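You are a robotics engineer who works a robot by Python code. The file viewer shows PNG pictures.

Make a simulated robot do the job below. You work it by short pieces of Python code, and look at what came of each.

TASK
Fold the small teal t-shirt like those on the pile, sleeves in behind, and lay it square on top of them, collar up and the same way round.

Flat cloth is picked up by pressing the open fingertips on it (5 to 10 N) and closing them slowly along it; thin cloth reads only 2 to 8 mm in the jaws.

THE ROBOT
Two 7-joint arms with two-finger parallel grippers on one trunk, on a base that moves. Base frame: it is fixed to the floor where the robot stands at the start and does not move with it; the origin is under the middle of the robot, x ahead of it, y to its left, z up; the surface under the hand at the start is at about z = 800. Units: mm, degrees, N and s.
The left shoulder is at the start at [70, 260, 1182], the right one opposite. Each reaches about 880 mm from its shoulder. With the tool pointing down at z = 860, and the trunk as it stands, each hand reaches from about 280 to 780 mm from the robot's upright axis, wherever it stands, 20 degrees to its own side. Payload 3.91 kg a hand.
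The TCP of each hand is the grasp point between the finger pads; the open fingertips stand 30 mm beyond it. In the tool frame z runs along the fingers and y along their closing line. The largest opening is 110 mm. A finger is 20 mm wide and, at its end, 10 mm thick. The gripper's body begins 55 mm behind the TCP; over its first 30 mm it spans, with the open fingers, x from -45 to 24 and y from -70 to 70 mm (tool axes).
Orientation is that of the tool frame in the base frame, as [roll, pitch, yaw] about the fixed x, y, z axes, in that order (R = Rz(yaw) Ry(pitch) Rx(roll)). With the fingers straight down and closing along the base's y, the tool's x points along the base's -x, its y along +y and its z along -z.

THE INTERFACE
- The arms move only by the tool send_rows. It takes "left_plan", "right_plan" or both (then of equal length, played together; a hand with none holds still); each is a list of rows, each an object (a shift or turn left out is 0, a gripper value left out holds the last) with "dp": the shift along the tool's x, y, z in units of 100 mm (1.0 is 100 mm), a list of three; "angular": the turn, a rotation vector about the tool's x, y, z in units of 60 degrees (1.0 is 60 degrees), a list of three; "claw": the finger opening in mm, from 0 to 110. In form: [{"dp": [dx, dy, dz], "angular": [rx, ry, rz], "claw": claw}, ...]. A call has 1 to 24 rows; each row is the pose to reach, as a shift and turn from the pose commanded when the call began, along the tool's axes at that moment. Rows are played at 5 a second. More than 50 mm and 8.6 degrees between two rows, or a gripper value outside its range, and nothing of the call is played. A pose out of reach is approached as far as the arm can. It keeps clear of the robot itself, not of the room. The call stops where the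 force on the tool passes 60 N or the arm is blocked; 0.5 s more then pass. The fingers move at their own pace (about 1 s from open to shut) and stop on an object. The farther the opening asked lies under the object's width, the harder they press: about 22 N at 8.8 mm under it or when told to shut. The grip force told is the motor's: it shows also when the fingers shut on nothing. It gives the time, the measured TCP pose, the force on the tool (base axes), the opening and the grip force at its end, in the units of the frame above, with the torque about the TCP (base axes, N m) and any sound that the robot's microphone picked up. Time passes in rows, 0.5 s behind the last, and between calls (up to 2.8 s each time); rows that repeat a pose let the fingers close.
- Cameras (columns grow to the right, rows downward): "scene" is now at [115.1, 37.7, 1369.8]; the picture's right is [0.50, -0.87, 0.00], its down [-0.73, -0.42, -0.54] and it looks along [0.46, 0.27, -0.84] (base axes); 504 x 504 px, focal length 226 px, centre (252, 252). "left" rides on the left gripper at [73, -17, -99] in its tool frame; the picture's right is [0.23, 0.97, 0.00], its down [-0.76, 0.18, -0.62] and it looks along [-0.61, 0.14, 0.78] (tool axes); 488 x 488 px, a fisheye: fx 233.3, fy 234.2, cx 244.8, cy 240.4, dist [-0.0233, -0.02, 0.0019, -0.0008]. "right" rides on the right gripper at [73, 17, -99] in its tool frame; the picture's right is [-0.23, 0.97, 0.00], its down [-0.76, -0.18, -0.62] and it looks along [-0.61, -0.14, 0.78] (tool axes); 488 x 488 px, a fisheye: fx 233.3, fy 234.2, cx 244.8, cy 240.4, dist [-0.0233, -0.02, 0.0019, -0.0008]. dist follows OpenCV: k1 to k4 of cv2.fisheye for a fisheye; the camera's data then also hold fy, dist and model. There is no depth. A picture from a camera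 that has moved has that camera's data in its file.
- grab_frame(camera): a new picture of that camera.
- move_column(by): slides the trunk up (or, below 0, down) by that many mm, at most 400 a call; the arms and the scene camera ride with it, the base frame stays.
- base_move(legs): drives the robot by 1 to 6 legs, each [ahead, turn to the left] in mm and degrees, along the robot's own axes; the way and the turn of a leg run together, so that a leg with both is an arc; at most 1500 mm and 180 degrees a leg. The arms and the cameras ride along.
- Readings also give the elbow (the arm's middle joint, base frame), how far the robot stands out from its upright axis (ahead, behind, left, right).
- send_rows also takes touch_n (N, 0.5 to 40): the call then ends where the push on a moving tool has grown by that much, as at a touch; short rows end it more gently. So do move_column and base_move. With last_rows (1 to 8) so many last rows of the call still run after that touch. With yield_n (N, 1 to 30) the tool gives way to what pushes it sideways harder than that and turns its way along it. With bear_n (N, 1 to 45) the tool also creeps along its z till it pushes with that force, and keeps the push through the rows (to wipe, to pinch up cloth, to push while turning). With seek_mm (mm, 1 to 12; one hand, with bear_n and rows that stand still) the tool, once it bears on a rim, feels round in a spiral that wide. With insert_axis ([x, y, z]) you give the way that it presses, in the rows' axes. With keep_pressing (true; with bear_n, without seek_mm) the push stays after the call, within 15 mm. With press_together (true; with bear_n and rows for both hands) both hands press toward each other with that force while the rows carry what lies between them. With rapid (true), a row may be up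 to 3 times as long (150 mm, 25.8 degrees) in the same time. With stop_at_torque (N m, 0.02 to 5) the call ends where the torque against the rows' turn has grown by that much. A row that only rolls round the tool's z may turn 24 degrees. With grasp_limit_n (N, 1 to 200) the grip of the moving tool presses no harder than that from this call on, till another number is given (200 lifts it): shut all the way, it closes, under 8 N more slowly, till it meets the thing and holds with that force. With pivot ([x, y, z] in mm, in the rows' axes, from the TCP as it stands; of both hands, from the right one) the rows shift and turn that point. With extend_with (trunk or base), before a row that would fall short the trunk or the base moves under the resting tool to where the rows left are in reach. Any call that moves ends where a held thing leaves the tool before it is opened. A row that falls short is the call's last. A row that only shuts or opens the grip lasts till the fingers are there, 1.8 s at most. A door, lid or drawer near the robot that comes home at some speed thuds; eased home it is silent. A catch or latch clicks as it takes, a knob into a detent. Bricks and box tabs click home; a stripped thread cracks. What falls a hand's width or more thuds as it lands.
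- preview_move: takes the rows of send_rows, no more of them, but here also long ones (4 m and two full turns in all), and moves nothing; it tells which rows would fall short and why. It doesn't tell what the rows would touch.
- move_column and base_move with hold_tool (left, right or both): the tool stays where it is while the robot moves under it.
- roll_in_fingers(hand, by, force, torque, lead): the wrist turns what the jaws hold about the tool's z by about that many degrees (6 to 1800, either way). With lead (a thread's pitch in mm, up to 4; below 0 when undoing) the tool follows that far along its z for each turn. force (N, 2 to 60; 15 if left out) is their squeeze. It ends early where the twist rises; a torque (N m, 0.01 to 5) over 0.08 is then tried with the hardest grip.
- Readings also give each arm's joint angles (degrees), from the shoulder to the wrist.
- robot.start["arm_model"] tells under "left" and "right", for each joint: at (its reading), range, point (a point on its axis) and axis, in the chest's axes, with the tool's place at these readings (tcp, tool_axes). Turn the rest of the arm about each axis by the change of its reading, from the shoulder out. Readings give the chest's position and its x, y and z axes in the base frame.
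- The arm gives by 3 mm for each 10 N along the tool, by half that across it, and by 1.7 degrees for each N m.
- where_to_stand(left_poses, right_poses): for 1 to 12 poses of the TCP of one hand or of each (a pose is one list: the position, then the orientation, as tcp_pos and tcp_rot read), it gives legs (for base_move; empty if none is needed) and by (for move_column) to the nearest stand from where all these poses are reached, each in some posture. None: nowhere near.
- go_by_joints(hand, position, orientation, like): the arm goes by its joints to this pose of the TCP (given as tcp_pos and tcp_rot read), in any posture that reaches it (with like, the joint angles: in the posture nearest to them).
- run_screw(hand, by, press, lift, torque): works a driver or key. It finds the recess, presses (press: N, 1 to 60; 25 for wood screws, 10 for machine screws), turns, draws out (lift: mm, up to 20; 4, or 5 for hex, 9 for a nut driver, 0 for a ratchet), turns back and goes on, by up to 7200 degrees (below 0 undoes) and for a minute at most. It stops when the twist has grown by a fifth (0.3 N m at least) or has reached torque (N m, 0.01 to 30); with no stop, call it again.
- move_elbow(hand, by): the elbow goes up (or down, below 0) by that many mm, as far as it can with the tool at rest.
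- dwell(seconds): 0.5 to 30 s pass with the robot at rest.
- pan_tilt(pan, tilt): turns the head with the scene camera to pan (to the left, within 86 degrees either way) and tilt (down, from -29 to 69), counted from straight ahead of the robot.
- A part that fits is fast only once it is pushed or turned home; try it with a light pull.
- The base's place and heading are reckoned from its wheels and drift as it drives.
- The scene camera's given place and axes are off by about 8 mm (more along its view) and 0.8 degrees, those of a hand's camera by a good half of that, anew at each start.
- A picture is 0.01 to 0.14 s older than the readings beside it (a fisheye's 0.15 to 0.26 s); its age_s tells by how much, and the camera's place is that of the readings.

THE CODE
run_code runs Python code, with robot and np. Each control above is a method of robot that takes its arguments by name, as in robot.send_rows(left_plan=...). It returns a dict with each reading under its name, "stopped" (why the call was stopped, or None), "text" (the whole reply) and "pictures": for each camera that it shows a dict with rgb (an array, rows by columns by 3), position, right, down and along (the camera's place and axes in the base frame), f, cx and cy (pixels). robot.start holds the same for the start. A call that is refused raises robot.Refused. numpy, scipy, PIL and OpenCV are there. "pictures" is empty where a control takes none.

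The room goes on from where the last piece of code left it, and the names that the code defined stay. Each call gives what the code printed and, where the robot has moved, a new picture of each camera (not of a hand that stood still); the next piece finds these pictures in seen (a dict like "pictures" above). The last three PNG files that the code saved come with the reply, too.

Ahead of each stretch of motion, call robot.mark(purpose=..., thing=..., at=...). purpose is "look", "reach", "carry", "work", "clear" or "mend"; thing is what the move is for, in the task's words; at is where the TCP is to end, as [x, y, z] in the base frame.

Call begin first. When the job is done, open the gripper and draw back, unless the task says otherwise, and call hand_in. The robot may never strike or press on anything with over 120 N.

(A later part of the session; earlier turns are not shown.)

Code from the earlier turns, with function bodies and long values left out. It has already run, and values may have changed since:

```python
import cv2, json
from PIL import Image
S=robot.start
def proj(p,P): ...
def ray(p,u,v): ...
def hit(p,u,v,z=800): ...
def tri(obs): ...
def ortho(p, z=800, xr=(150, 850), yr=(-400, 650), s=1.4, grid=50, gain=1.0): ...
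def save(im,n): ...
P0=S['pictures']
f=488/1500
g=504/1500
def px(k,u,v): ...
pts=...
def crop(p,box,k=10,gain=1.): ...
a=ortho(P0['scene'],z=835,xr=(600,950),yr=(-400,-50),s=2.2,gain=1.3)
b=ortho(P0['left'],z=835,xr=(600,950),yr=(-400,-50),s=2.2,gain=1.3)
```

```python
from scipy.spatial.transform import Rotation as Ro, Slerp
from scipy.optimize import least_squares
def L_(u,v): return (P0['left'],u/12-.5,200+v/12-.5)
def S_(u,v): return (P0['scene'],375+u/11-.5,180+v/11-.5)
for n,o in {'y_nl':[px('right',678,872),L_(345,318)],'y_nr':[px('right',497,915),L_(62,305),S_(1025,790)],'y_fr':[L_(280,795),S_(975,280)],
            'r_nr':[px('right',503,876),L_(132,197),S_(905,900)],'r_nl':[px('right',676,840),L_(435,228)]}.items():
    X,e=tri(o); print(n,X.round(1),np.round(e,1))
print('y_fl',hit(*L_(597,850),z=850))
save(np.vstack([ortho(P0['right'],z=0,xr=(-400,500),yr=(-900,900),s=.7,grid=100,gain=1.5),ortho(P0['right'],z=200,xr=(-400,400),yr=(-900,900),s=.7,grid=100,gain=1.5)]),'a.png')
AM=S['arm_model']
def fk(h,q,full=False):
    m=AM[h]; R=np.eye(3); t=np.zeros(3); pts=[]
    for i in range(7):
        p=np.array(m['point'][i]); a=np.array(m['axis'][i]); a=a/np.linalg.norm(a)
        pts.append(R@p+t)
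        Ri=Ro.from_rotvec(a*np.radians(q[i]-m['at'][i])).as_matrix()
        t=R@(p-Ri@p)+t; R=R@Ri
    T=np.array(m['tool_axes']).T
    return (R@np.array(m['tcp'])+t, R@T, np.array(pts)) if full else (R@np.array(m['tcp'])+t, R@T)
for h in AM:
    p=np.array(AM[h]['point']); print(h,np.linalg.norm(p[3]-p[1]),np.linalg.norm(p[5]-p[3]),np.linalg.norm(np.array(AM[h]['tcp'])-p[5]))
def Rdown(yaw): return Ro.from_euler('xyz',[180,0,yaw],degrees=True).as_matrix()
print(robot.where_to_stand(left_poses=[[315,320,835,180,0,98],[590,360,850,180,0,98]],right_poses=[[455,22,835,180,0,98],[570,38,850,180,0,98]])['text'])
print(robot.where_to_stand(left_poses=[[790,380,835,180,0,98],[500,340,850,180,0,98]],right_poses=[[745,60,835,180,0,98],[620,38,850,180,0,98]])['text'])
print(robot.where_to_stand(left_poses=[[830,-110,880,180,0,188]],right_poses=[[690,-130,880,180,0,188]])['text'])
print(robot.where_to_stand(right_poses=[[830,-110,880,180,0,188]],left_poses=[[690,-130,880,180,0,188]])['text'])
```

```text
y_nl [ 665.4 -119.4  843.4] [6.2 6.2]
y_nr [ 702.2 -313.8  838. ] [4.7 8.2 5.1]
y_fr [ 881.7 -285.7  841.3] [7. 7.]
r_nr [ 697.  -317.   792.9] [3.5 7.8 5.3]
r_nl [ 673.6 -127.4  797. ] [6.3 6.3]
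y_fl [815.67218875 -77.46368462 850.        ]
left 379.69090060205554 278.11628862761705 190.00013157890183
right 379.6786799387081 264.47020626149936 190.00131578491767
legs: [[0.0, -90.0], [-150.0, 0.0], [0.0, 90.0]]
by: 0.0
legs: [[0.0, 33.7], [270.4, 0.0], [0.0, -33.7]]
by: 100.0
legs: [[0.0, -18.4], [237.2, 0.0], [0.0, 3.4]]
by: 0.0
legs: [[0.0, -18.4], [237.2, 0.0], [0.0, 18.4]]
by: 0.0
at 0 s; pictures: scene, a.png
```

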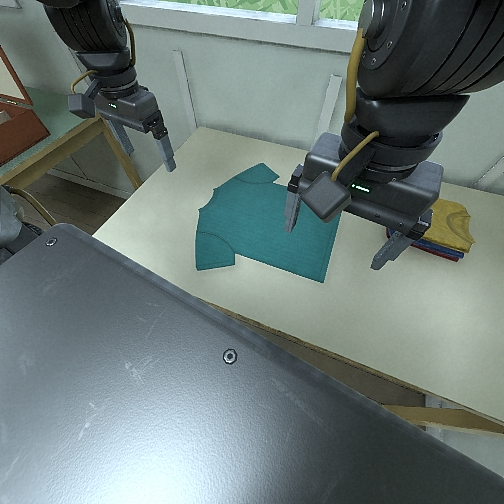

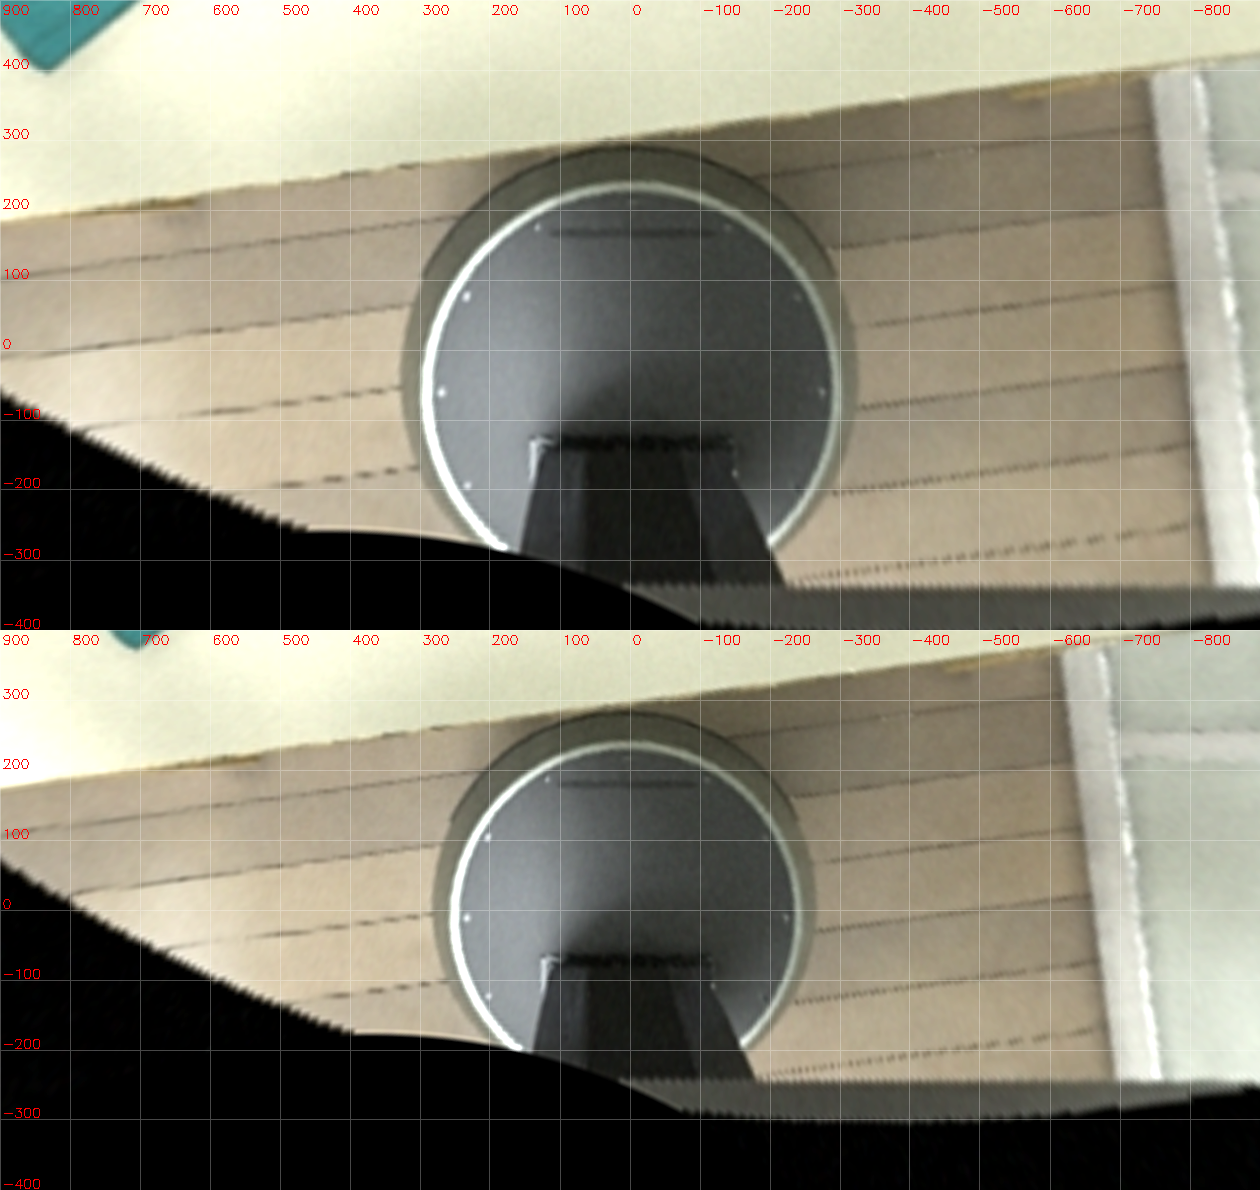

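```python
def ik(h,pos,R,q0,base=(0,0,0),cz=1181.8,w=0.002):
    Rb=Ro.from_euler('z',base[2],degrees=True).as_matrix()
    p=Rb.T@(np.array(pos,float)-[base[0],base[1],cz]); Rl=Rb.T@R
    lo,hi=np.array(AM[h]['range']).T; lo=lo+2; hi=hi-2
    q0=np.clip(q0,lo+.01,hi-.01)
    def f(q):
        a,b=fk(h,q); return np.r_[a-p,200*Ro.from_matrix(b@Rl.T).as_rotvec(),w*(q-q0)]
    r=least_squares(f,q0,bounds=(lo,hi),max_nfev=60); return r.x,np.linalg.norm(r.fun[:6])
def best(h,pos,R,base=(0,0,0),cz=1181.8,n=8):
    lo,hi=np.array(AM[h]['range']).T; rng=np.random.default_rng(0); out=[]
    for i in range(n):
        q,e=ik(h,pos,R,rng.uniform(lo,hi) if i else np.array(AM[h]['at']),base,cz)
        out.append((round(e,0),-round(np.min(np.minimum(q-lo,hi-q)),0),q.round(0).tolist()))
    return sorted(out)[0]
import time;t0=time.time()
for h,pos,yaw in [('left',[315,320,835],98),('left',[315,320,835],130),('left',[590,360,850],98),('right',[455,22,835],98),('right',[455,22,835],-82),('right',[570,38,850],98),('right',[570,38,850],-82)]:
    print(h,pos,yaw,best(h,pos,Rdown(yaw)))
print(time.time()-t0)
```

```text
left [315, 320, 835] 98 (np.float64(9.0), np.float64(-2.0), [-64.0, 145.0, 17.0, 141.0, -31.0, -22.0, 86.0])
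left [315, 320, 835] 130 (np.float64(9.0), np.float64(-2.0), [-64.0, 145.0, 17.0, 141.0, -31.0, -22.0, 118.0])
left [590, 360, 850] 98 (np.float64(38.0), np.float64(-2.0), [34.0, 6.0, 9.0, 86.0, 0.0, -113.0, -93.0])
right [455, 22, 835] 98 (np.float64(0.0), np.float64(-9.0), [88.0, -4.0, -105.0, 90.0, -75.0, -2.0, -94.0])
right [455, 22, 835] -82 (np.float64(137.0), np.float64(-2.0), [68.0, -18.0, -145.0, 4.0, 82.0, 113.0, 170.0])
right [570, 38, 850] 98 (np.float64(0.0), np.float64(-10.0), [90.0, -13.0, -110.0, 54.0, -73.0, 12.0, -119.0])
right [570, 38, 850] -82 (np.float64(0.0), np.float64(-5.0), [102.0, -18.0, -138.0, 65.0, -44.0, 31.0, 83.0])
1.7002840042114258
at 0 s; pictures: none, as the robot has not moved
```

```python
ST={'r':S}
def pose(h,r=None):
    r=r or ST['r']; return np.array(r[h+'_tcp_pos'],float), Ro.from_euler('xyz',r[h+'_tcp_rot'],degrees=True).as_matrix()
def rows_from(h,way,ref=None):
    p0,R0=ref if ref is not None else pose(h); out=[]
    for p,R,c in way:
        row={'dp':(R0.T@(np.array(p)-p0)/100).round(5).tolist(),'angular':(Ro.from_matrix(R0.T@R).as_rotvec(degrees=True)/60).round(5).tolist()}
        if c is not None: row['claw']=float(c)
        out.append(row)
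    return out
A=7.9; U=np.array([-np.sin(np.radians(A)),np.cos(np.radians(A)),0]); V=np.array([np.cos(np.radians(A)),np.sin(np.radians(A)),0]); O=np.array([599,21.,0]); Z=np.array([0,0,1.])
def W(u,v,z): return O+u*U+v*V+z*Z
def uv(P): d=np.array([P[0],P[1],0])-O; return np.array([d@U,d@V])
def tilt(axis,deg): return Ro.from_rotvec(np.array(axis)*np.radians(deg)).as_matrix()
def tp(tip,R): return np.array(tip)-30*R[:,2]
def pv(**k):
    kk={h+'_plan':rows_from(h,w) for h,w in k.items()}
    r=robot.preview_move(**kk); print(r['text']); return r
# rotation about +U by + angle leans the body toward +V
print(tilt(U,30)@Z)
def foldway(u,v0,v1,yaw,t0,t1,n=8):
    R0=tilt(U,t0)@Rdown(yaw); out=[(tp(W(u,v0,880),R0),R0,36),(tp(W(u,v0,803),R0),R0,None)]
    for s in np.linspace(0,1,n+1)[1:]:
        th=np.pi*s; R=tilt(U,t0+(t1-t0)*s)@Rdown(yaw); r=abs(v1-v0)/2
        out.append((tp(W(u,(v0+v1)/2-(v1-v0)/2*np.cos(th),808+r*np.sin(th)*.9),R),R,None))
    return out
for t1 in (0,30,45):
    print('tilt',t1)
    pv(left=foldway(335,-235,55,98,0,t1),right=foldway(18,-145,-35,98,0,t1))
```

```text
[0.49525473 0.06872227 0.8660254 ]
tilt 0
left hand would fall short: row 1, 9, 10 (row 1: joint 2, 4 at its end (1 is at the shoulder); short by 53.0 mm and 19.0 degrees; another posture of the arm reaches the last pose; with extend_with the robot looks for a place from which the rows are in reach)
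tilt 30
left hand would fall short: row 1, 7, 8, 9, 10 (row 1: joint 2, 4 at its end (1 is at the shoulder); short by 53.0 mm and 19.0 degrees; another posture of the arm reaches the last pose; with extend_with the robot looks for a place from which the rows are in reach)
right hand would fall short: row 8, 9, 10 (row 8: joint 2, 3 at its end (1 is at the shoulder); short by 12.0 mm and 2.0 degrees; no clear posture reaches the last pose from here; it does with the base 100.0 mm ahead and 0.0 to the left; it does with the tool turned by [21.0, -18.0, -11.0] degrees about the base axes; with extend_with the robot looks for a place from which the rows are in reach)
tilt 45
left hand would fall short: row 1, 7, 8, 9, 10 (row 1: joint 2, 4 at its end (1 is at the shoulder); short by 53.0 mm and 19.0 degrees; no clear posture reaches the last pose from here; it does with the base 200.0 mm ahead and 0.0 to the left; it does with the tool turned by [4.0, -30.0, 0.0] degrees about the base axes; with extend_with the robot looks for a place from which the rows are in reach)
right hand would fall short: row 7, 8, 9, 10 (row 7: joint 2, 3 at its end (1 is at the shoulder); short by 14.0 mm and 3.0 degrees; no clear posture reaches the last pose from here; it does with the base 100.0 mm ahead and 0.0 to the left and the trunk moved by -150.0; with extend_with the robot looks for a place from which the rows are in reach)
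at 0 s; pictures: scene
```

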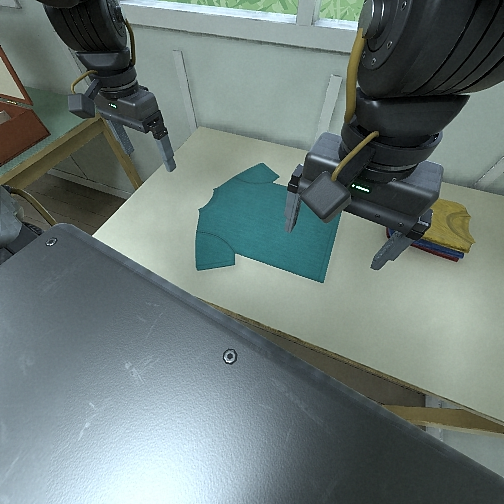

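```python
def skew(a): return np.array([[0,-a[2],a[1]],[a[2],0,-a[0]],[-a[1],a[0],0]])
KM={}
for h in AM:
    m=AM[h]; ax=np.array(m['axis'],float); ax/=np.linalg.norm(ax,axis=1)[:,None]
    T=Ro.from_matrix(np.array(m['tool_axes']).T).as_matrix()
    KM[h]=dict(ax=ax,pt=np.array(m['point']),K=[skew(a) for a in ax],at=np.array(m['at']),tcp=np.array(m['tcp']),T=T,lo=np.array(m['range'])[:,0],hi=np.array(m['range'])[:,1])
def fkv(h,Q):
    k=KM[h]; N=len(Q); R=np.tile(np.eye(3),(N,1,1)); t=np.zeros((N,3)); P=[];Ax=[]
    d=np.radians(Q-k['at'])
    for i in range(7):
        p=k['pt'][i]; P.append(R@p+t); Ax.append(R@k['ax'][i]); K=k['K'][i]
        Ri=np.eye(3)+np.sin(d[:,i])[:,None,None]*K+(1-np.cos(d[:,i]))[:,None,None]*(K@K)
        t=np.einsum('nij,nj->ni',R,p-Ri@p)+t; R=R@Ri
    return R@k['tcp']+t,R@k['T'],np.stack(P,1),np.stack(Ax,1)
def ikv(h,p,Rt,Q,it=40,marg=3):
    k=KM[h]; lo=k['lo']+marg; hi=k['hi']-marg; Q=np.clip(np.array(Q,float),lo,hi); N=len(Q)
    p=np.broadcast_to(p,(N,3)); Rt=np.broadcast_to(Rt,(N,3,3))
    for _ in range(it+1):
        a,R,P,Ax=fkv(h,Q)
        e=np.concatenate([p-a,200*Ro.from_matrix(Rt@R.transpose(0,2,1)).as_rotvec()],1)
        if _==it: break
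        J=np.concatenate([np.cross(Ax,a[:,None]-P),200*Ax],2).transpose(0,2,1)
        def step(J): return np.einsum('nji,nj->ni',J,np.linalg.solve(J@J.transpose(0,2,1)+100*np.eye(6),e[...,None])[...,0])
        dq=step(J); blk=((Q<=lo+1e-6)&(dq<0))|((Q>=hi-1e-6)&(dq>0)); dq=np.degrees(step(J*(~blk)[:,None,:]))
        dq*=np.minimum(1,25/np.maximum(np.abs(dq).max(1),1e-9))[:,None]
        Q=np.clip(Q+dq,lo,hi)
    return Q,np.linalg.norm(e,axis=1),P
def loc(pos,R,base,cz):
    Rb=Ro.from_euler('z',base[2],degrees=True).as_matrix()
    return Rb.T@(np.array(pos,float)-[base[0],base[1],cz]),Rb.T@R
def sols(h,pos,R,base=(0,0,0),cz=1181.8,n=150):
    k=KM[h]; Q=np.random.default_rng(0).uniform(k['lo'],k['hi'],(n,7))
    Q,e,P=ikv(h,*loc(pos,R,base,cz),Q,60); ok=e<1
    return Q[ok],P[ok],e.min()
for h,pos,yaw in [('left',[315,320,835],98),('left',[315,320,835],-82),('left',[590,360,850],98),('left',[590,360,850],-82),('right',[455,22,835],98),('right',[455,22,835],-82),('right',[570,38,850],98),('right',[570,38,850],-82)]:
    Q,P,e=sols(h,pos,Rdown(yaw)); print(h,pos,yaw,len(Q),round(e,1))
    if len(Q):
        o=np.argsort(P[:,3,2])
        for i in o[np.linspace(0,len(o)-1,4).astype(int)]: print('   ',Q[i].round(0),P[i,3].round(0))
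```

```text
left [315, 320, 835] 98 26 0.8
    [107. -12. 144. 141.  42. -23.  78.] [435. 200.  86.]
    [107. -12. 144. 141.  42. -23.  78.] [435. 200.  86.]
    [107. -12. 144. 141.  42. -23.  78.] [435. 200.  86.]
    [107. -12. 144. 141.  42. -23.  78.] [435. 200.  86.]
left [315, 320, 835] -82 20 0.7
    [ 107.  -12.  144.  141.   42.  -23. -102.] [435. 200.  86.]
    [ 107.  -12.  144.  141.   42.  -23. -102.] [435. 200.  86.]
    [ 107.  -12.  144.  141.   42.  -23. -102.] [435. 200.  86.]
    [ 107.  -12.  144.  141.   42.  -23. -102.] [435. 200.  86.]
left [590, 360, 850] 98 44 0.0
    [ 86.  38. -96.  73. -81.  -1.  43.] [386. 469. -27.]
    [  94.   37. -113.   76.  -70.    8.   48.] [390. 463.   8.]
    [102. -11. 131.  81.  53.  17. 116.] [443. 214.  56.]
    [107.  -6. 144.  83.  39.  22. 109.] [439. 239.  85.]
left [590, 360, 850] -82 42 0.0
    [ 86. -16.  97.  73.  81.  -1. -49.] [441. 184. -27.]
    [ 89. -16. 103.  74.  77.   3. -51.] [442. 186. -13.]
    [ 94. -14. 114.  77.  68.   9. -55.] [443. 193.  15.]
    [107.  -6. 144.  83.  39.  22. -71.] [439. 239.  85.]
right [455, 22, 835] 98 17 0.0
    [  85.   -3. -100.   89.  -81.   -5.  -96.] [ 444. -208.  -39.]
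    [  92.   -5. -111.   92.  -68.    2.  -91.] [ 444. -197.    5.]
    [ 103.  -11. -127.   94.  -50.   10.  -84.] [ 433. -167.   62.]
    [ 112.  -19. -144.   97.  -27.   15.  -74.] [ 404. -117.  109.]
right [455, 22, 835] -82 24 0.0
    [ 85.  -3. -99.  89. -81.  -5.  84.] [ 444. -208.  -41.]
    [  89.   -4. -107.   91.  -73.   -1.   87.] [ 445. -202.  -12.]
    [  99.   -8. -121.   93.  -57.    7.   93.] [ 439. -180.   42.]
    [ 112.  -19. -144.   97.  -27.   15.  106.] [ 404. -117.  109.]
right [570, 38, 850] 98 19 0.0
    [  86.  -13.  -99.   49.  -81.    3. -126.] [ 431. -148.  -30.]
    [  87.  -13. -102.   50.  -79.    5. -124.] [ 432. -148.  -24.]
    [ 101.  -17. -136.   64.  -48.   29. -100.] [ 423. -129.   47.]
    [ 104.  -19. -144.   67.  -37.   33.  -92.] [ 416. -118.   62.]
right [570, 38, 850] -82 24 0.0
    [ 86. -13. -99.  49. -81.   3.  54.] [ 431. -148.  -30.]
    [  89.  -13. -108.   53.  -75.   10.   59.] [ 432. -147.  -13.]
    [  95.  -14. -120.   58.  -65.   20.   67.] [ 431. -143.   13.]
    [ 104.  -19. -144.   67.  -37.   33.   88.] [ 416. -118.   62.]
at 0 s; pictures: none, as the robot has not moved
```

```python
def fam(Q):
    return np.where(Q[:,1]>90,'A',np.where(Q[:,2]<0,'B','C'))
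def marg(h,Q):
    k=KM[h]; return np.minimum(Q-k['lo'],k['hi']-Q)[:,:6].min(1)
def rmap(h,R,z,cz,xs,ys,n=60):
    k=KM[h]; rng=np.random.default_rng(1)
    G=np.array([[x,y,z-cz] for x in xs for y in ys],float); 
    Q=rng.uniform(k['lo'],k['hi'],(len(G)*n,7)); 
    k['lo'][6]-=400;k['hi'][6]+=400
    Q,e,P=ikv(h,np.repeat(G,n,0),R,Q,35); k['lo'][6]+=400;k['hi'][6]-=400
    ok=e<1; F=fam(Q); M=marg(h,Q); print('cz',cz,'   y:',ys)
    for i,x in enumerate(xs):
        s=f'{x:4d} '
        for j in range(len(ys)):
            sl=slice((i*len(ys)+j)*n,(i*len(ys)+j+1)*n); t=''
            for f_ in 'AB':
                m=ok[sl]&(F[sl]==f_); t+=(f'{f_}{M[sl][m].max():2.0f}' if m.any() else ' . ')
            s+=t+' |'
        print(s)
t0=time.time()
for cz in (1000,1100,1182,1280):
    rmap('left',Rdown(180),835,cz,list(range(700,249,-50)),[500,400,300,200,100,0,-100])
print(time.time()-t0)
```

```text
cz 1000    y: [500, 400, 300, 200, 100, 0, -100]
 700  . B12 | . B 3 | . B 3 | . B 5 | . B 4 | .  .  | .  .  |
 650  . B 3 | . B 9 | . B12 | . B15 | . B13 | . B 3 | .  .  |
 600 A 3B 5 | . B13 | . B16 | . B18 | . B11 | . B13 | .  .  |
 550 A12B 6 |A 5B 8 | . B15 | . B19 | . B16 | . B17 | .  .  |
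 500 A17B 6 |A 8B10 |A 5B14 | . B21 | . B24 | . B20 | . B 6 |
 450 A19B 6 |A17B12 |A 6B17 | . B22 | . B27 | . B22 | . B 3 |
 400 A22B 3 |A16B 5 |A10B10 | . B11 | . B18 | . B22 | . B 9 |
 350 A18 .  |A 6B 5 | .  .  | .  .  | . B 8 | . B19 | . B 7 |
 300 A10 .  | .  .  | .  .  | .  .  | .  .  | . B13 | . B 6 |
 250 A 4 .  | .  .  | .  .  | .  .  | .  .  | . B 7 | .  .  |
cz 1100    y: [500, 400, 300, 200, 100, 0, -100]
 700  .  .  | .  .  | . B10 | . B11 | . B 7 | . B 3 | .  .  |
 650  . B12 | . B16 | . B17 | . B10 | . B17 | . B 3 | .  .  |
 600  . B 9 | . B16 | . B15 | . B22 | . B10 | . B13 | .  .  |
 550 A 7B 8 |A 3B15 | . B15 | . B22 | . B21 | . B14 | .  .  |
 500 A13B 7 |A 8B15 | . B19 | . B23 | . B19 | . B19 | . B 6 |
 450 A19B11 |A12B15 |A 3B16 | . B19 | . B15 | . B21 | . B 4 |
 400 A25B 7 |A17B 7 |A 6B12 | . B12 | . B19 | . B20 | . B 8 |
 350 A20B 5 |A 8B 7 | .  .  | .  .  | . B10 | . B18 | . B 6 |
 300 A12 .  | .  .  | .  .  | .  .  | .  .  | . B13 | . B 3 |
 250 A 6 .  | .  .  | .  .  | .  .  | .  .  | . B 8 | .  .  |
cz 1182    y: [500, 400, 300, 200, 100, 0, -100]
 700  .  .  | .  .  | . B21 | . B21 | . B12 | .  .  | .  .  |
 650  . B13 | . B18 | . B19 | . B12 | . B20 | . B 6 | .  .  |
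 600  . B12 | . B19 | . B18 | . B21 | . B13 | . B12 | .  .  |
 550  . B17 | . B19 | . B20 | . B22 | . B19 | . B16 | .  .  |
 500 A 3B 9 | . B21 | . B23 | . B21 | . B15 | . B16 | . B 5 |
 450 A 4B19 |A 4B17 | . B17 | . B19 | . B15 | . B20 | . B 5 |
 400 A12B15 |A 3B18 | . B18 | . B18 | . B25 | . B19 | . B 7 |
 350 A18B12 |A 6B12 | . B 8 | . B 9 | . B16 | . B16 | . B 5 |
 300 A18B10 |A 6B 5 | .  .  | .  .  | . B 8 | . B12 | . B 3 |
 250 A11 .  | .  .  | .  .  | .  .  | .  .  | . B 8 | .  .  |
cz 1280    y: [500, 400, 300, 200, 100, 0, -100]
 700  .  .  | .  .  | . B16 | . B21 | .  .  | .  .  | .  .  |
 650  . B 7 | . B24 | . B24 | . B23 | . B17 | . B 5 | .  .  |
 600  . B26 | . B23 | . B23 | . B21 | . B20 | . B 9 | .  .  |
 550  . B18 | . B27 | . B27 | . B24 | . B26 | . B15 | .  .  |
 500  . B18 | . B25 | . B27 | . B22 | . B24 | . B18 | . B 3 |
 450  . B28 | . B26 | . B25 | . B24 | . B21 | . B19 | . B 6 |
 400  . B29 | . B27 | . B22 | . B24 | . B23 | . B19 | . B 7 |
 350  . B24 | . B26 | . B16 | . B21 | . B22 | . B16 | . B 6 |
 300  . B29 | . B19 | . B13 | . B14 | . B19 | . B 8 | . B 4 |
 250  . B24 | . B12 | . B 6 | . B 7 | . B14 | . B10 | .  .  |
2.383180856704712
at 0 s; pictures: none, as the robot has not moved
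```

```python
def evalposes(h,poses,base,cz,n=14):
    # best joint margin (joints 1-6) in the elbow-out family, per pose
    k=KM[h]; rng=np.random.default_rng(2); sg=1
    L=[loc(p,R,base,cz) for p,R in poses]
    p=np.repeat([a for a,b in L],n,0); R=np.repeat([b for a,b in L],n,0)
    Q=rng.uniform([60,-15,-140,30,-75,-30,-90],[125,50,-80,130,-20,50,90],(len(p),7))
    k['lo'][6]-=400;k['hi'][6]+=400
    Q,e,P=ikv(h,p,R,Q,25,marg=2); k['lo'][6]+=400;k['hi'][6]-=400
    M=np.where((e<1)&(fam(Q)=='B'),marg(h,Q),-e).reshape(-1,n); i=M.argmax(1)
    Qb=Q.reshape(-1,n,7)[np.arange(len(i)),i]; Qb[:,6]=(Qb[:,6]+180)%360-180
    return M.max(1),Qb
def fw(u,v0,v1,yaw,t1): return [(p,R) for p,R,c in foldway(u,v0,v1,yaw,0,t1,4)][1:]
for name,(l,r) in {'near':(fw(335,-228,52,98,25),fw(14,-143,-33,98,25)),'far':(fw(335,228,-52,98,-25),fw(14,143,33,98,-25))}.items():
    res=[]
    for hd in (0,10,20,30):
      for d in ((0,40,80) if name=='near' else (120,160,200,240)):
        for cz in (1250,1290,1330):
            b=(d*np.cos(np.radians(hd)),d*np.sin(np.radians(hd)),hd)
            ml,ql=evalposes('left',l,b,cz); mr,qr=evalposes('right',r,b,cz)
            res.append((round(min(ml.min(),mr.min()),1),hd,d,cz,ml.round(0).tolist(),mr.round(0).tolist(),ql[:,6].round(0).tolist(),qr[:,6].round(0).tolist()))
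    res.sort(reverse=True); print(name)
    for x in res[:10]: print(x)
    print('  heading 0:',[x[:4] for x in res if x[1]==0][:4])
```

```text
near
(np.float64(-9.0), 0, 80, 1250, [2.0, -7.0, 18.0, 16.0, 11.0], [16.0, 16.0, 16.0, 7.0, -9.0], [90.0, 90.0, 76.0, 56.0, 37.0], [-80.0, -85.0, -97.0, -106.0, -109.0])
(np.float64(-15.2), 0, 80, 1290, [9.0, 4.0, 17.0, 17.0, 9.0], [17.0, 16.0, 14.0, 6.0, -15.0], [82.0, 89.0, 75.0, 55.0, 27.0], [-87.0, -90.0, -100.0, -107.0, -107.0])
(np.float64(-18.8), 10, 80, 1250, [8.0, 8.0, 20.0, 15.0, -19.0], [24.0, 25.0, 23.0, 23.0, 16.0], [92.0, 92.0, 74.0, 51.0, 37.0], [-71.0, -75.0, -84.0, -98.0, -114.0])
(np.float64(-22.6), 0, 80, 1330, [16.0, 10.0, 16.0, 19.0, 2.0], [16.0, 17.0, 13.0, 3.0, -23.0], [72.0, 84.0, 73.0, 53.0, 33.0], [-92.0, -95.0, -102.0, -131.0, -110.0])
(np.float64(-23.5), 0, 40, 1250, [7.0, 7.0, 17.0, 15.0, -13.0], [16.0, 17.0, 13.0, 2.0, -23.0], [87.0, 88.0, 71.0, 49.0, 35.0], [-90.0, -93.0, -105.0, -113.0, -110.0])
(np.float64(-24.0), 20, 80, 1290, [22.0, 21.0, 19.0, 12.0, -24.0], [21.0, 18.0, 25.0, 21.0, 22.0], [82.0, 84.0, 68.0, 39.0, -89.0], [-69.0, -75.0, -84.0, -94.0, -108.0])
(np.float64(-30.3), 0, 40, 1290, [14.0, 11.0, 19.0, 16.0, -23.0], [17.0, 17.0, 12.0, -5.0, -30.0], [79.0, 85.0, 70.0, 48.0, 36.0], [-94.0, -97.0, -107.0, -112.0, -113.0])
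(np.float64(-30.6), 10, 0, 1250, [21.0, 20.0, 16.0, -6.0, -31.0], [24.0, 21.0, 22.0, 12.0, -23.0], [79.0, 79.0, 61.0, 32.0, -91.0], [-86.0, -91.0, -101.0, -112.0, -116.0])
(np.float64(-30.7), 10, 80, 1290, [14.0, 12.0, 21.0, 17.0, -31.0], [21.0, 22.0, 25.0, 20.0, 18.0], [85.0, 88.0, 73.0, 50.0, 42.0], [-77.0, -78.0, -89.0, -100.0, -117.0])
(np.float64(-31.8), 10, 40, 1330, [26.0, 23.0, 20.0, 12.0, -32.0], [25.0, 26.0, 25.0, 13.0, -13.0], [72.0, 78.0, 64.0, 38.0, -91.0], [-89.0, -90.0, -100.0, -108.0, -116.0])
  heading 0: [(np.float64(-9.0), 0, 80, 1250), (np.float64(-15.2), 0, 80, 1290), (np.float64(-22.6), 0, 80, 1330), (np.float64(-23.5), 0, 40, 1250)]
far
(np.float64(13.3), 20, 240, 1330, [14.0, 27.0, 20.0, 14.0, 21.0], [25.0, 22.0, 22.0, 13.0, 23.0], [41.0, 59.0, 79.0, 101.0, 87.0], [-102.0, -91.0, -74.0, -54.0, -178.0])
(np.float64(11.4), 10, 200, 1330, [26.0, 27.0, 24.0, 11.0, 19.0], [24.0, 25.0, 24.0, 18.0, 24.0], [34.0, 55.0, 74.0, 89.0, 35.0], [-110.0, -98.0, -86.0, -73.0, -166.0])
(np.float64(9.0), 10, 160, 1250, [20.0, 22.0, 17.0, 9.0, 10.0], [23.0, 23.0, 24.0, 21.0, 18.0], [30.0, 53.0, 72.0, 92.0, 90.0], [-108.0, -99.0, -85.0, -73.0, -65.0])
(np.float64(8.8), 10, 160, 1290, [9.0, 26.0, 20.0, 13.0, 17.0], [22.0, 26.0, 25.0, 21.0, 18.0], [36.0, 52.0, 70.0, 87.0, 70.0], [-113.0, -102.0, -89.0, -77.0, -74.0])
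(np.float64(8.7), 20, 240, 1290, [18.0, 23.0, 17.0, 9.0, 14.0], [26.0, 18.0, 20.0, 13.0, 16.0], [35.0, 61.0, 82.0, 107.0, -61.0], [-96.0, -86.0, -68.0, -46.0, 168.0])
(np.float64(8.0), 20, 200, 1330, [8.0, 25.0, 21.0, 21.0, 26.0], [27.0, 24.0, 23.0, 16.0, 25.0], [-70.0, 50.0, 71.0, 88.0, 65.0], [-107.0, -97.0, -82.0, -66.0, 171.0])
(np.float64(6.4), 20, 200, 1250, [6.0, 22.0, 19.0, 11.0, 13.0], [24.0, 22.0, 21.0, 15.0, 10.0], [39.0, 59.0, 77.0, 99.0, 106.0], [-98.0, -88.0, -73.0, -55.0, -40.0])
(np.float64(6.0), 10, 200, 1290, [25.0, 25.0, 21.0, 6.0, 12.0], [25.0, 25.0, 24.0, 20.0, 15.0], [41.0, 58.0, 77.0, 96.0, 85.0], [-105.0, -95.0, -81.0, -68.0, -61.0])
(np.float64(5.4), 0, 200, 1330, [29.0, 27.0, 21.0, 6.0, 15.0], [5.0, 12.0, 15.0, 13.0, 24.0], [39.0, 55.0, 70.0, 76.0, 5.0], [158.0, -118.0, -101.0, -91.0, -162.0])
(np.float64(5.2), 10, 240, 1330, [27.0, 26.0, 21.0, 5.0, 15.0], [26.0, 26.0, 23.0, 17.0, 21.0], [45.0, 61.0, 81.0, 101.0, -11.0], [-104.0, -92.0, -77.0, -63.0, -172.0])
  heading 0: [(np.float64(5.4), 0, 200, 1330), (np.float64(3.8), 0, 160, 1290), (np.float64(3.4), 0, 160, 1330), (np.float64(2.0), 0, 120, 1250)]
at 0 s; pictures: none, as the robot has not moved
```

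```python
for t1 in (0,12,20):
    l,r=fw(335,-228,52,98,t1),fw(14,-143,-33,98,t1); res=[]
    for hd in (0,8,15,22):
      for d in (0,40,80,110):
        for cz in (1280,1320):
            b=(d*np.cos(np.radians(hd)),d*np.sin(np.radians(hd)),hd)
            ml,ql=evalposes('left',l,b,cz); mr,qr=evalposes('right',r,b,cz)
            res.append((float(round(min(ml.min(),mr.min()),1)),hd,d,cz,ml.round(0).tolist(),mr.round(0).tolist()))
    res.sort(reverse=True); print('t1',t1)
    for x in res[:5]: print(x)
    print('  d=0',[x[:4] for x in res if x[2]==0][:4])
def hw(v,ta,tb,lean=0):
    out=[]
    for s in np.linspace(0,1,5):
        R=tilt(-V,ta+(tb-ta)*s)@tilt(U,lean)@Rdown(188)
        out.append((tp(W(25+385*s,v,808+195*(1-abs(2*s-1))),R),R))
    return out
print(tilt(-V,20)@Z)
for ta,tb in ((0,0),(0,-25)):
  for near in ('left','right'):
    far='right' if near=='left' else 'left'; res=[]
    for hd in (0,15,30,45,60):
      for bx in (60,130,200,260):
       for by in (-100,0,100,200):
            b=(bx,by,hd); cz=1320
            ml,ql=evalposes(near,hw(-68,ta,tb,-15),b,cz,6); mr,qr=evalposes(far,hw(68,ta,tb),b,cz,6)
            res.append((float(round(min(ml.min(),mr.min()),1)),b,ml.round(0).tolist(),mr.round(0).tolist()))
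    res.sort(reverse=True); print(ta,tb,'near hand',near)
    for x in res[:4]: print('  ',x)
```

```text
t1 0
(21.0, 15, 40, 1320, [26.0, 23.0, 21.0, 24.0, 26.0], [25.0, 22.0, 25.0, 21.0, 25.0])
(19.4, 8, 0, 1280, [23.0, 20.0, 19.0, 23.0, 24.0], [24.0, 23.0, 25.0, 21.0, 21.0])
(18.6, 22, 80, 1320, [24.0, 22.0, 21.0, 25.0, 20.0], [22.0, 19.0, 24.0, 20.0, 26.0])
(18.3, 15, 40, 1280, [22.0, 18.0, 20.0, 23.0, 24.0], [22.0, 22.0, 24.0, 23.0, 22.0])
(18.1, 8, 0, 1320, [27.0, 23.0, 21.0, 25.0, 24.0], [24.0, 25.0, 24.0, 18.0, 20.0])
  d=0 [(19.4, 8, 0, 1280), (18.1, 8, 0, 1320), (8.4, 22, 0, 1280), (7.9, 0, 0, 1280)]
t1 12
(14.2, 8, 40, 1280, [17.0, 14.0, 20.0, 20.0, 16.0], [24.0, 25.0, 24.0, 21.0, 18.0])
(12.7, 22, 110, 1280, [17.0, 14.0, 20.0, 21.0, 13.0], [19.0, 16.0, 23.0, 22.0, 25.0])
(12.7, 15, 80, 1280, [16.0, 13.0, 20.0, 21.0, 17.0], [21.0, 18.0, 25.0, 23.0, 22.0])
(11.9, 15, 110, 1320, [18.0, 12.0, 23.0, 23.0, 21.0], [20.0, 19.0, 25.0, 22.0, 26.0])
(11.4, 8, 80, 1320, [18.0, 11.0, 22.0, 22.0, 21.0], [24.0, 23.0, 25.0, 21.0, 21.0])
  d=0 [(-0.5, 8, 0, 1320), (-3.5, 0, 0, 1320), (-15.9, 0, 0, 1280), (-19.6, 15, 0, 1280)]
t1 20
(8.4, 15, 110, 1280, [11.0, 9.0, 21.0, 19.0, 8.0], [22.0, 18.0, 25.0, 24.0, 23.0])
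(8.1, 22, 110, 1320, [21.0, 20.0, 21.0, 19.0, 8.0], [20.0, 19.0, 25.0, 21.0, 25.0])
(8.0, 8, 80, 1280, [11.0, 8.0, 21.0, 19.0, 11.0], [21.0, 24.0, 25.0, 22.0, 18.0])
(7.7, 8, 110, 1320, [14.0, 8.0, 22.0, 21.0, 16.0], [21.0, 23.0, 25.0, 21.0, 19.0])
(2.9, 8, 110, 1280, [7.0, 3.0, 20.0, 20.0, 17.0], [21.0, 22.0, 23.0, 24.0, 19.0])
  d=0 [(-34.0, 0, 0, 1280), (-35.8, 8, 0, 1320), (-42.1, 0, 0, 1320), (-42.3, 15, 0, 1280)]
[-0.0470088   0.33877419  0.93969262]
0 0 near hand left
   (5.2, (260, -100, 60), [6.0, 9.0, 19.0, 31.0, 36.0], [24.0, 21.0, 13.0, 24.0, 5.0])
   (2.0, (200, 0, 45), [4.0, 2.0, 13.0, 27.0, 33.0], [26.0, 18.0, 12.0, 24.0, 3.0])
   (-4.1, (260, 0, 45), [9.0, -4.0, 11.0, 20.0, 33.0], [22.0, 20.0, 17.0, 21.0, 2.0])
   (-16.1, (130, 0, 45), [-16.0, -6.0, 12.0, 23.0, 32.0], [24.0, 18.0, 10.0, 21.0, 7.0])
0 0 near hand right
   (-30.8, (200, 200, 0), [18.0, 6.0, 2.0, -31.0, 2.0], [-16.0, 13.0, 16.0, 23.0, 21.0])
   (-37.0, (200, 100, 15), [8.0, 7.0, -1.0, -33.0, -29.0], [-37.0, 11.0, 13.0, 22.0, 23.0])
   (-48.7, (200, 0, 30), [9.0, 8.0, 3.0, -24.0, -49.0], [-40.0, 7.0, 10.0, 22.0, 22.0])
   (-51.2, (260, 100, 30), [8.0, -16.0, -11.0, -26.0, 2.0], [-51.0, -11.0, 7.0, 20.0, 23.0])
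0 -25 near hand left
   (3.9, (260, -100, 45), [6.0, 8.0, 10.0, 16.0, 22.0], [24.0, 21.0, 17.0, 23.0, 4.0])
   (3.3, (200, -100, 45), [7.0, 9.0, 10.0, 19.0, 23.0], [23.0, 19.0, 16.0, 25.0, 3.0])
   (2.7, (260, -100, 60), [6.0, 3.0, 10.0, 17.0, 28.0], [24.0, 20.0, 16.0, 33.0, 33.0])
   (2.7, (200, 0, 30), [13.0, 3.0, 9.0, 12.0, 18.0], [20.0, 20.0, 16.0, 22.0, 4.0])
0 -25 near hand right
   (-7.1, (260, 0, 30), [4.0, -5.0, -7.0, 2.0, 4.0], [-5.0, 6.0, 5.0, 12.0, 15.0])
   (-11.6, (200, 100, 0), [16.0, 7.0, -2.0, -11.0, -12.0], [13.0, 15.0, 9.0, 15.0, 10.0])
   (-14.9, (260, 200, 0), [12.0, -8.0, -15.0, -10.0, 13.0], [-7.0, 8.0, 10.0, 15.0, 12.0])
   (-16.1, (200, 200, 0), [18.0, 8.0, 6.0, 6.0, 13.0], [-16.0, 8.0, 10.0, 16.0, 12.0])
at 0 s; pictures: none, as the robot has not moved
```

```python
def upd(r,show=True):
    ST['r']=r
    if show:
        print('stopped:',r.get('stopped'),'| t',r['t'],'| base',r['robot x, y, heading'],'| chest z',r['chest position'][2])
        for h in ('left','right'):
            print(' ',h,r[h+'_tcp_pos'],r[h+'_tcp_rot'],'F',r[h+'_wrist_force'],'open',r[h+'_opening'],'grip',r[h+'_grip_force'],'q',r[h+'_joint angles'])
    return r
robot.mark(purpose='reach',thing='near sleeve and hem corner of the teal t-shirt',at=[322,322,900])
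r=upd(robot.move_column(by=130,hold_tool='both'))
r=upd(robot.base_move(legs=[[50,8]]))
print(r['text'])
```

```text
stopped: None | t 2.5 | base [-1.1, -2.6, 0.2] | chest z 1310.6
  left [373.7, 437.3, 1093.2] [-180.0, 0.0, 180.0] F [0.0, 0.3, 0.0] open 110.1 grip 0.0 q [-32.2, 126.1, 15.1, 129.8, -54.2, 9.6, 148.0]
  right [316.0, 28.8, 1142.3] [179.9, 0.0, 179.9] F [0.4, -0.6, 0.0] open 110.1 grip 0.1 q [115.1, -6.6, -92.4, 123.3, -71.3, 17.6, -137.6]
stopped: None | t 4.1 | base [49.2, 2.3, 8.2] | chest z 1310.5
  left [357.3, 488.0, 1094.4] [180.0, 0.0, -172.0] F [0.4, -0.1, 0.5] open 110.1 grip 0.2 q [-32.1, 126.1, 15.1, 129.8, -54.2, 9.8, 148.0]
  right [357.1, 75.7, 1143.3] [179.9, 0.0, -172.2] F [0.1, -1.3, 0.1] open 110.1 grip 0.2 q [115.2, -6.6, -92.3, 123.2, -71.3, 17.8, -137.6]
t: 4.1
left_tcp_pos: [357.3, 488.0, 1094.4]
left_tcp_rot: [180.0, 0.0, -172.0]
left_wrist_force: [0.4, -0.1, 0.5]
left_moment: [0.01, 0.06, -0.01]
left_opening: 110.1
left_grip_force: 0.2
left_joint angles: [-32.1, 126.1, 15.1, 129.8, -54.2, 9.8, 148.0]
left_elbow: [186.0, 589.0, 1489.0]
right_tcp_pos: [357.1, 75.7, 1143.3]
right_tcp_rot: [179.9, 0.0, -172.2]
right_wrist_force: [0.1, -1.3, 0.1]
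right_moment: [0.19, 0.03, 0.0]
right_opening: 110.1
right_grip_force: 0.2
right_joint angles: [115.2, -6.6, -92.3, 123.2, -71.3, 17.8, -137.6]
right_elbow: [478.0, -124.0, 1468.0]
trunk travel left (down, up): [-821.0, 119.0]
robot x, y, heading: [49.2, 2.3, 8.2]
stands out: [490.0, 280.0, 640.0, 320.0]
chest position: [48.0, 3.5, 1310.5]
chest axes: [[0.9903, 0.1392, 0.0007], [-0.1392, 0.9903, -0.0003], [-0.0007, 0.0002, 1.0]]
head pan, tilt: [30.0, 57.6]
at 4 s; pictures: scene, right, left
```

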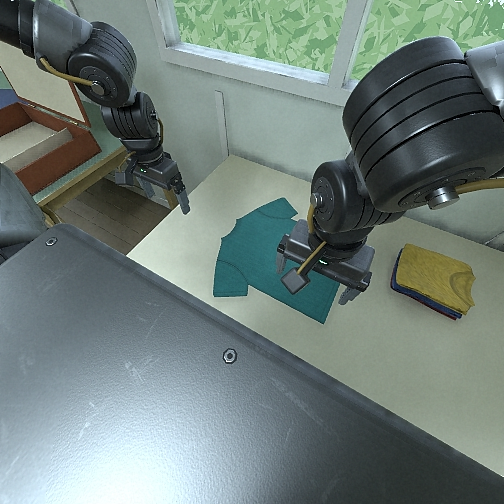

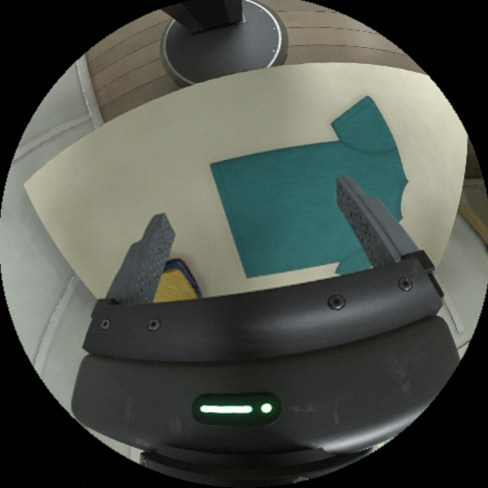

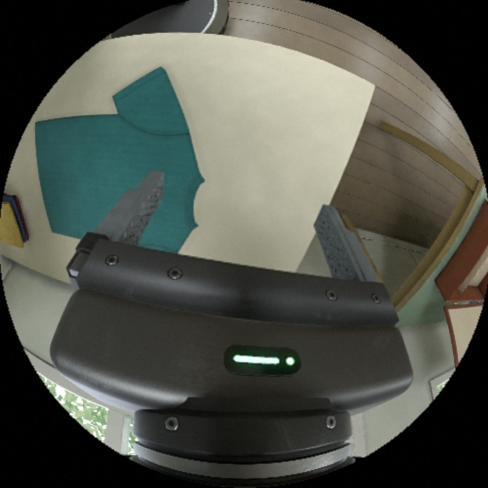

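```python
P1=dict(seen)
def orth2(p,z,ur,vr,s=2.,grid=50,gain=1.2):
    # shirt frame: up=+v, left=+u
    H=int((vr[1]-vr[0])*s); Wd=int((ur[1]-ur[0])*s)
    vv=vr[1]-(np.arange(H)+.5)/s; uu=ur[1]-(np.arange(Wd)+.5)/s
    VV,UU=np.meshgrid(vv,uu,indexing='ij')
    P=O+UU[...,None]*U+VV[...,None]*V+z*Z
    q=proj(p,P).astype(np.float32); im=cv2.remap(p['rgb'],q[...,0],q[...,1],cv2.INTER_CUBIC)
    im=np.clip(im.astype(float)*gain,0,255).astype(np.uint8)
    if grid:
        ov=im.copy()
        for x in range(int(np.ceil(vr[0]/grid))*grid,vr[1]+1,grid):
            r_=int((vr[1]-x)*s); cv2.line(ov,(0,r_),(Wd,r_),(255,255,255),1)
            for I in (im,ov): cv2.putText(I,str(x),(2,r_-2),0,.45,(255,0,0),1)
        for y in range(int(np.ceil(ur[0]/grid))*grid,ur[1]+1,grid):
            c=int((ur[1]-y)*s); cv2.line(ov,(c,0),(c,H),(255,255,255),1)
            for I in (im,ov): cv2.putText(I,str(y),(c+2,14),0,.45,(255,0,0),1)
        im=cv2.addWeighted(im,.72,ov,.28,0)
    return im
fr=[robot.grab_frame('scene')['pictures']['scene'] for i in range(6)]
pa=dict(fr[0]); pa['rgb']=np.mean([x['rgb'] for x in fr],0).astype(np.uint8); P1['scene']=pa
save(np.hstack([orth2(pa,843,(-400,-100),(0,300),2.6,25),orth2(P0['scene'],843,(-400,-100),(0,300),2.6,25)]),'a.png')
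save(np.hstack([orth2(P1['right'],802,(-50,500),(-300,300),1.4),orth2(P1['left'],802,(-50,500),(-300,300),1.4)]),'b.png')
crop(pa,(380,230,490,330),11,1.2).save('c.png')
```

```text
Traceback (most recent call last):
  File "code12", line 21, in <module>
    fr=[robot.grab_frame('scene')['pictures']['scene'] for i in range(6)]
        ~~~~~~~~~~~~~~~~^^^^^^^^^
TypeError: Robot.__getattr__.<locals>.call() takes 0 positional arguments but 1 was given
at 4 s; pictures: none, as the robot has not moved
```

```python
def avg(cam,n=5):
    fr=[robot.grab_frame(camera=cam)['pictures'][cam] for i in range(n)]
    pa=dict(fr[0]); pa['rgb']=np.mean([x['rgb'] for x in fr],0).astype(np.uint8); return pa
pa=avg('scene'); P1['scene']=pa
save(np.hstack([orth2(pa,843,(-400,-100),(0,300),2.6,25),orth2(P0['scene'],843,(-400,-100),(0,300),2.6,25)]),'a.png')
save(np.hstack([orth2(P1['right'],802,(-50,500),(-300,300),1.4),orth2(P1['left'],802,(-50,500),(-300,300),1.4)]),'b.png')
crop(pa,(380,230,490,330),11,1.2).save('c.png')
```

```text
at 4 s; pictures: a.png, b.png, c.png
```

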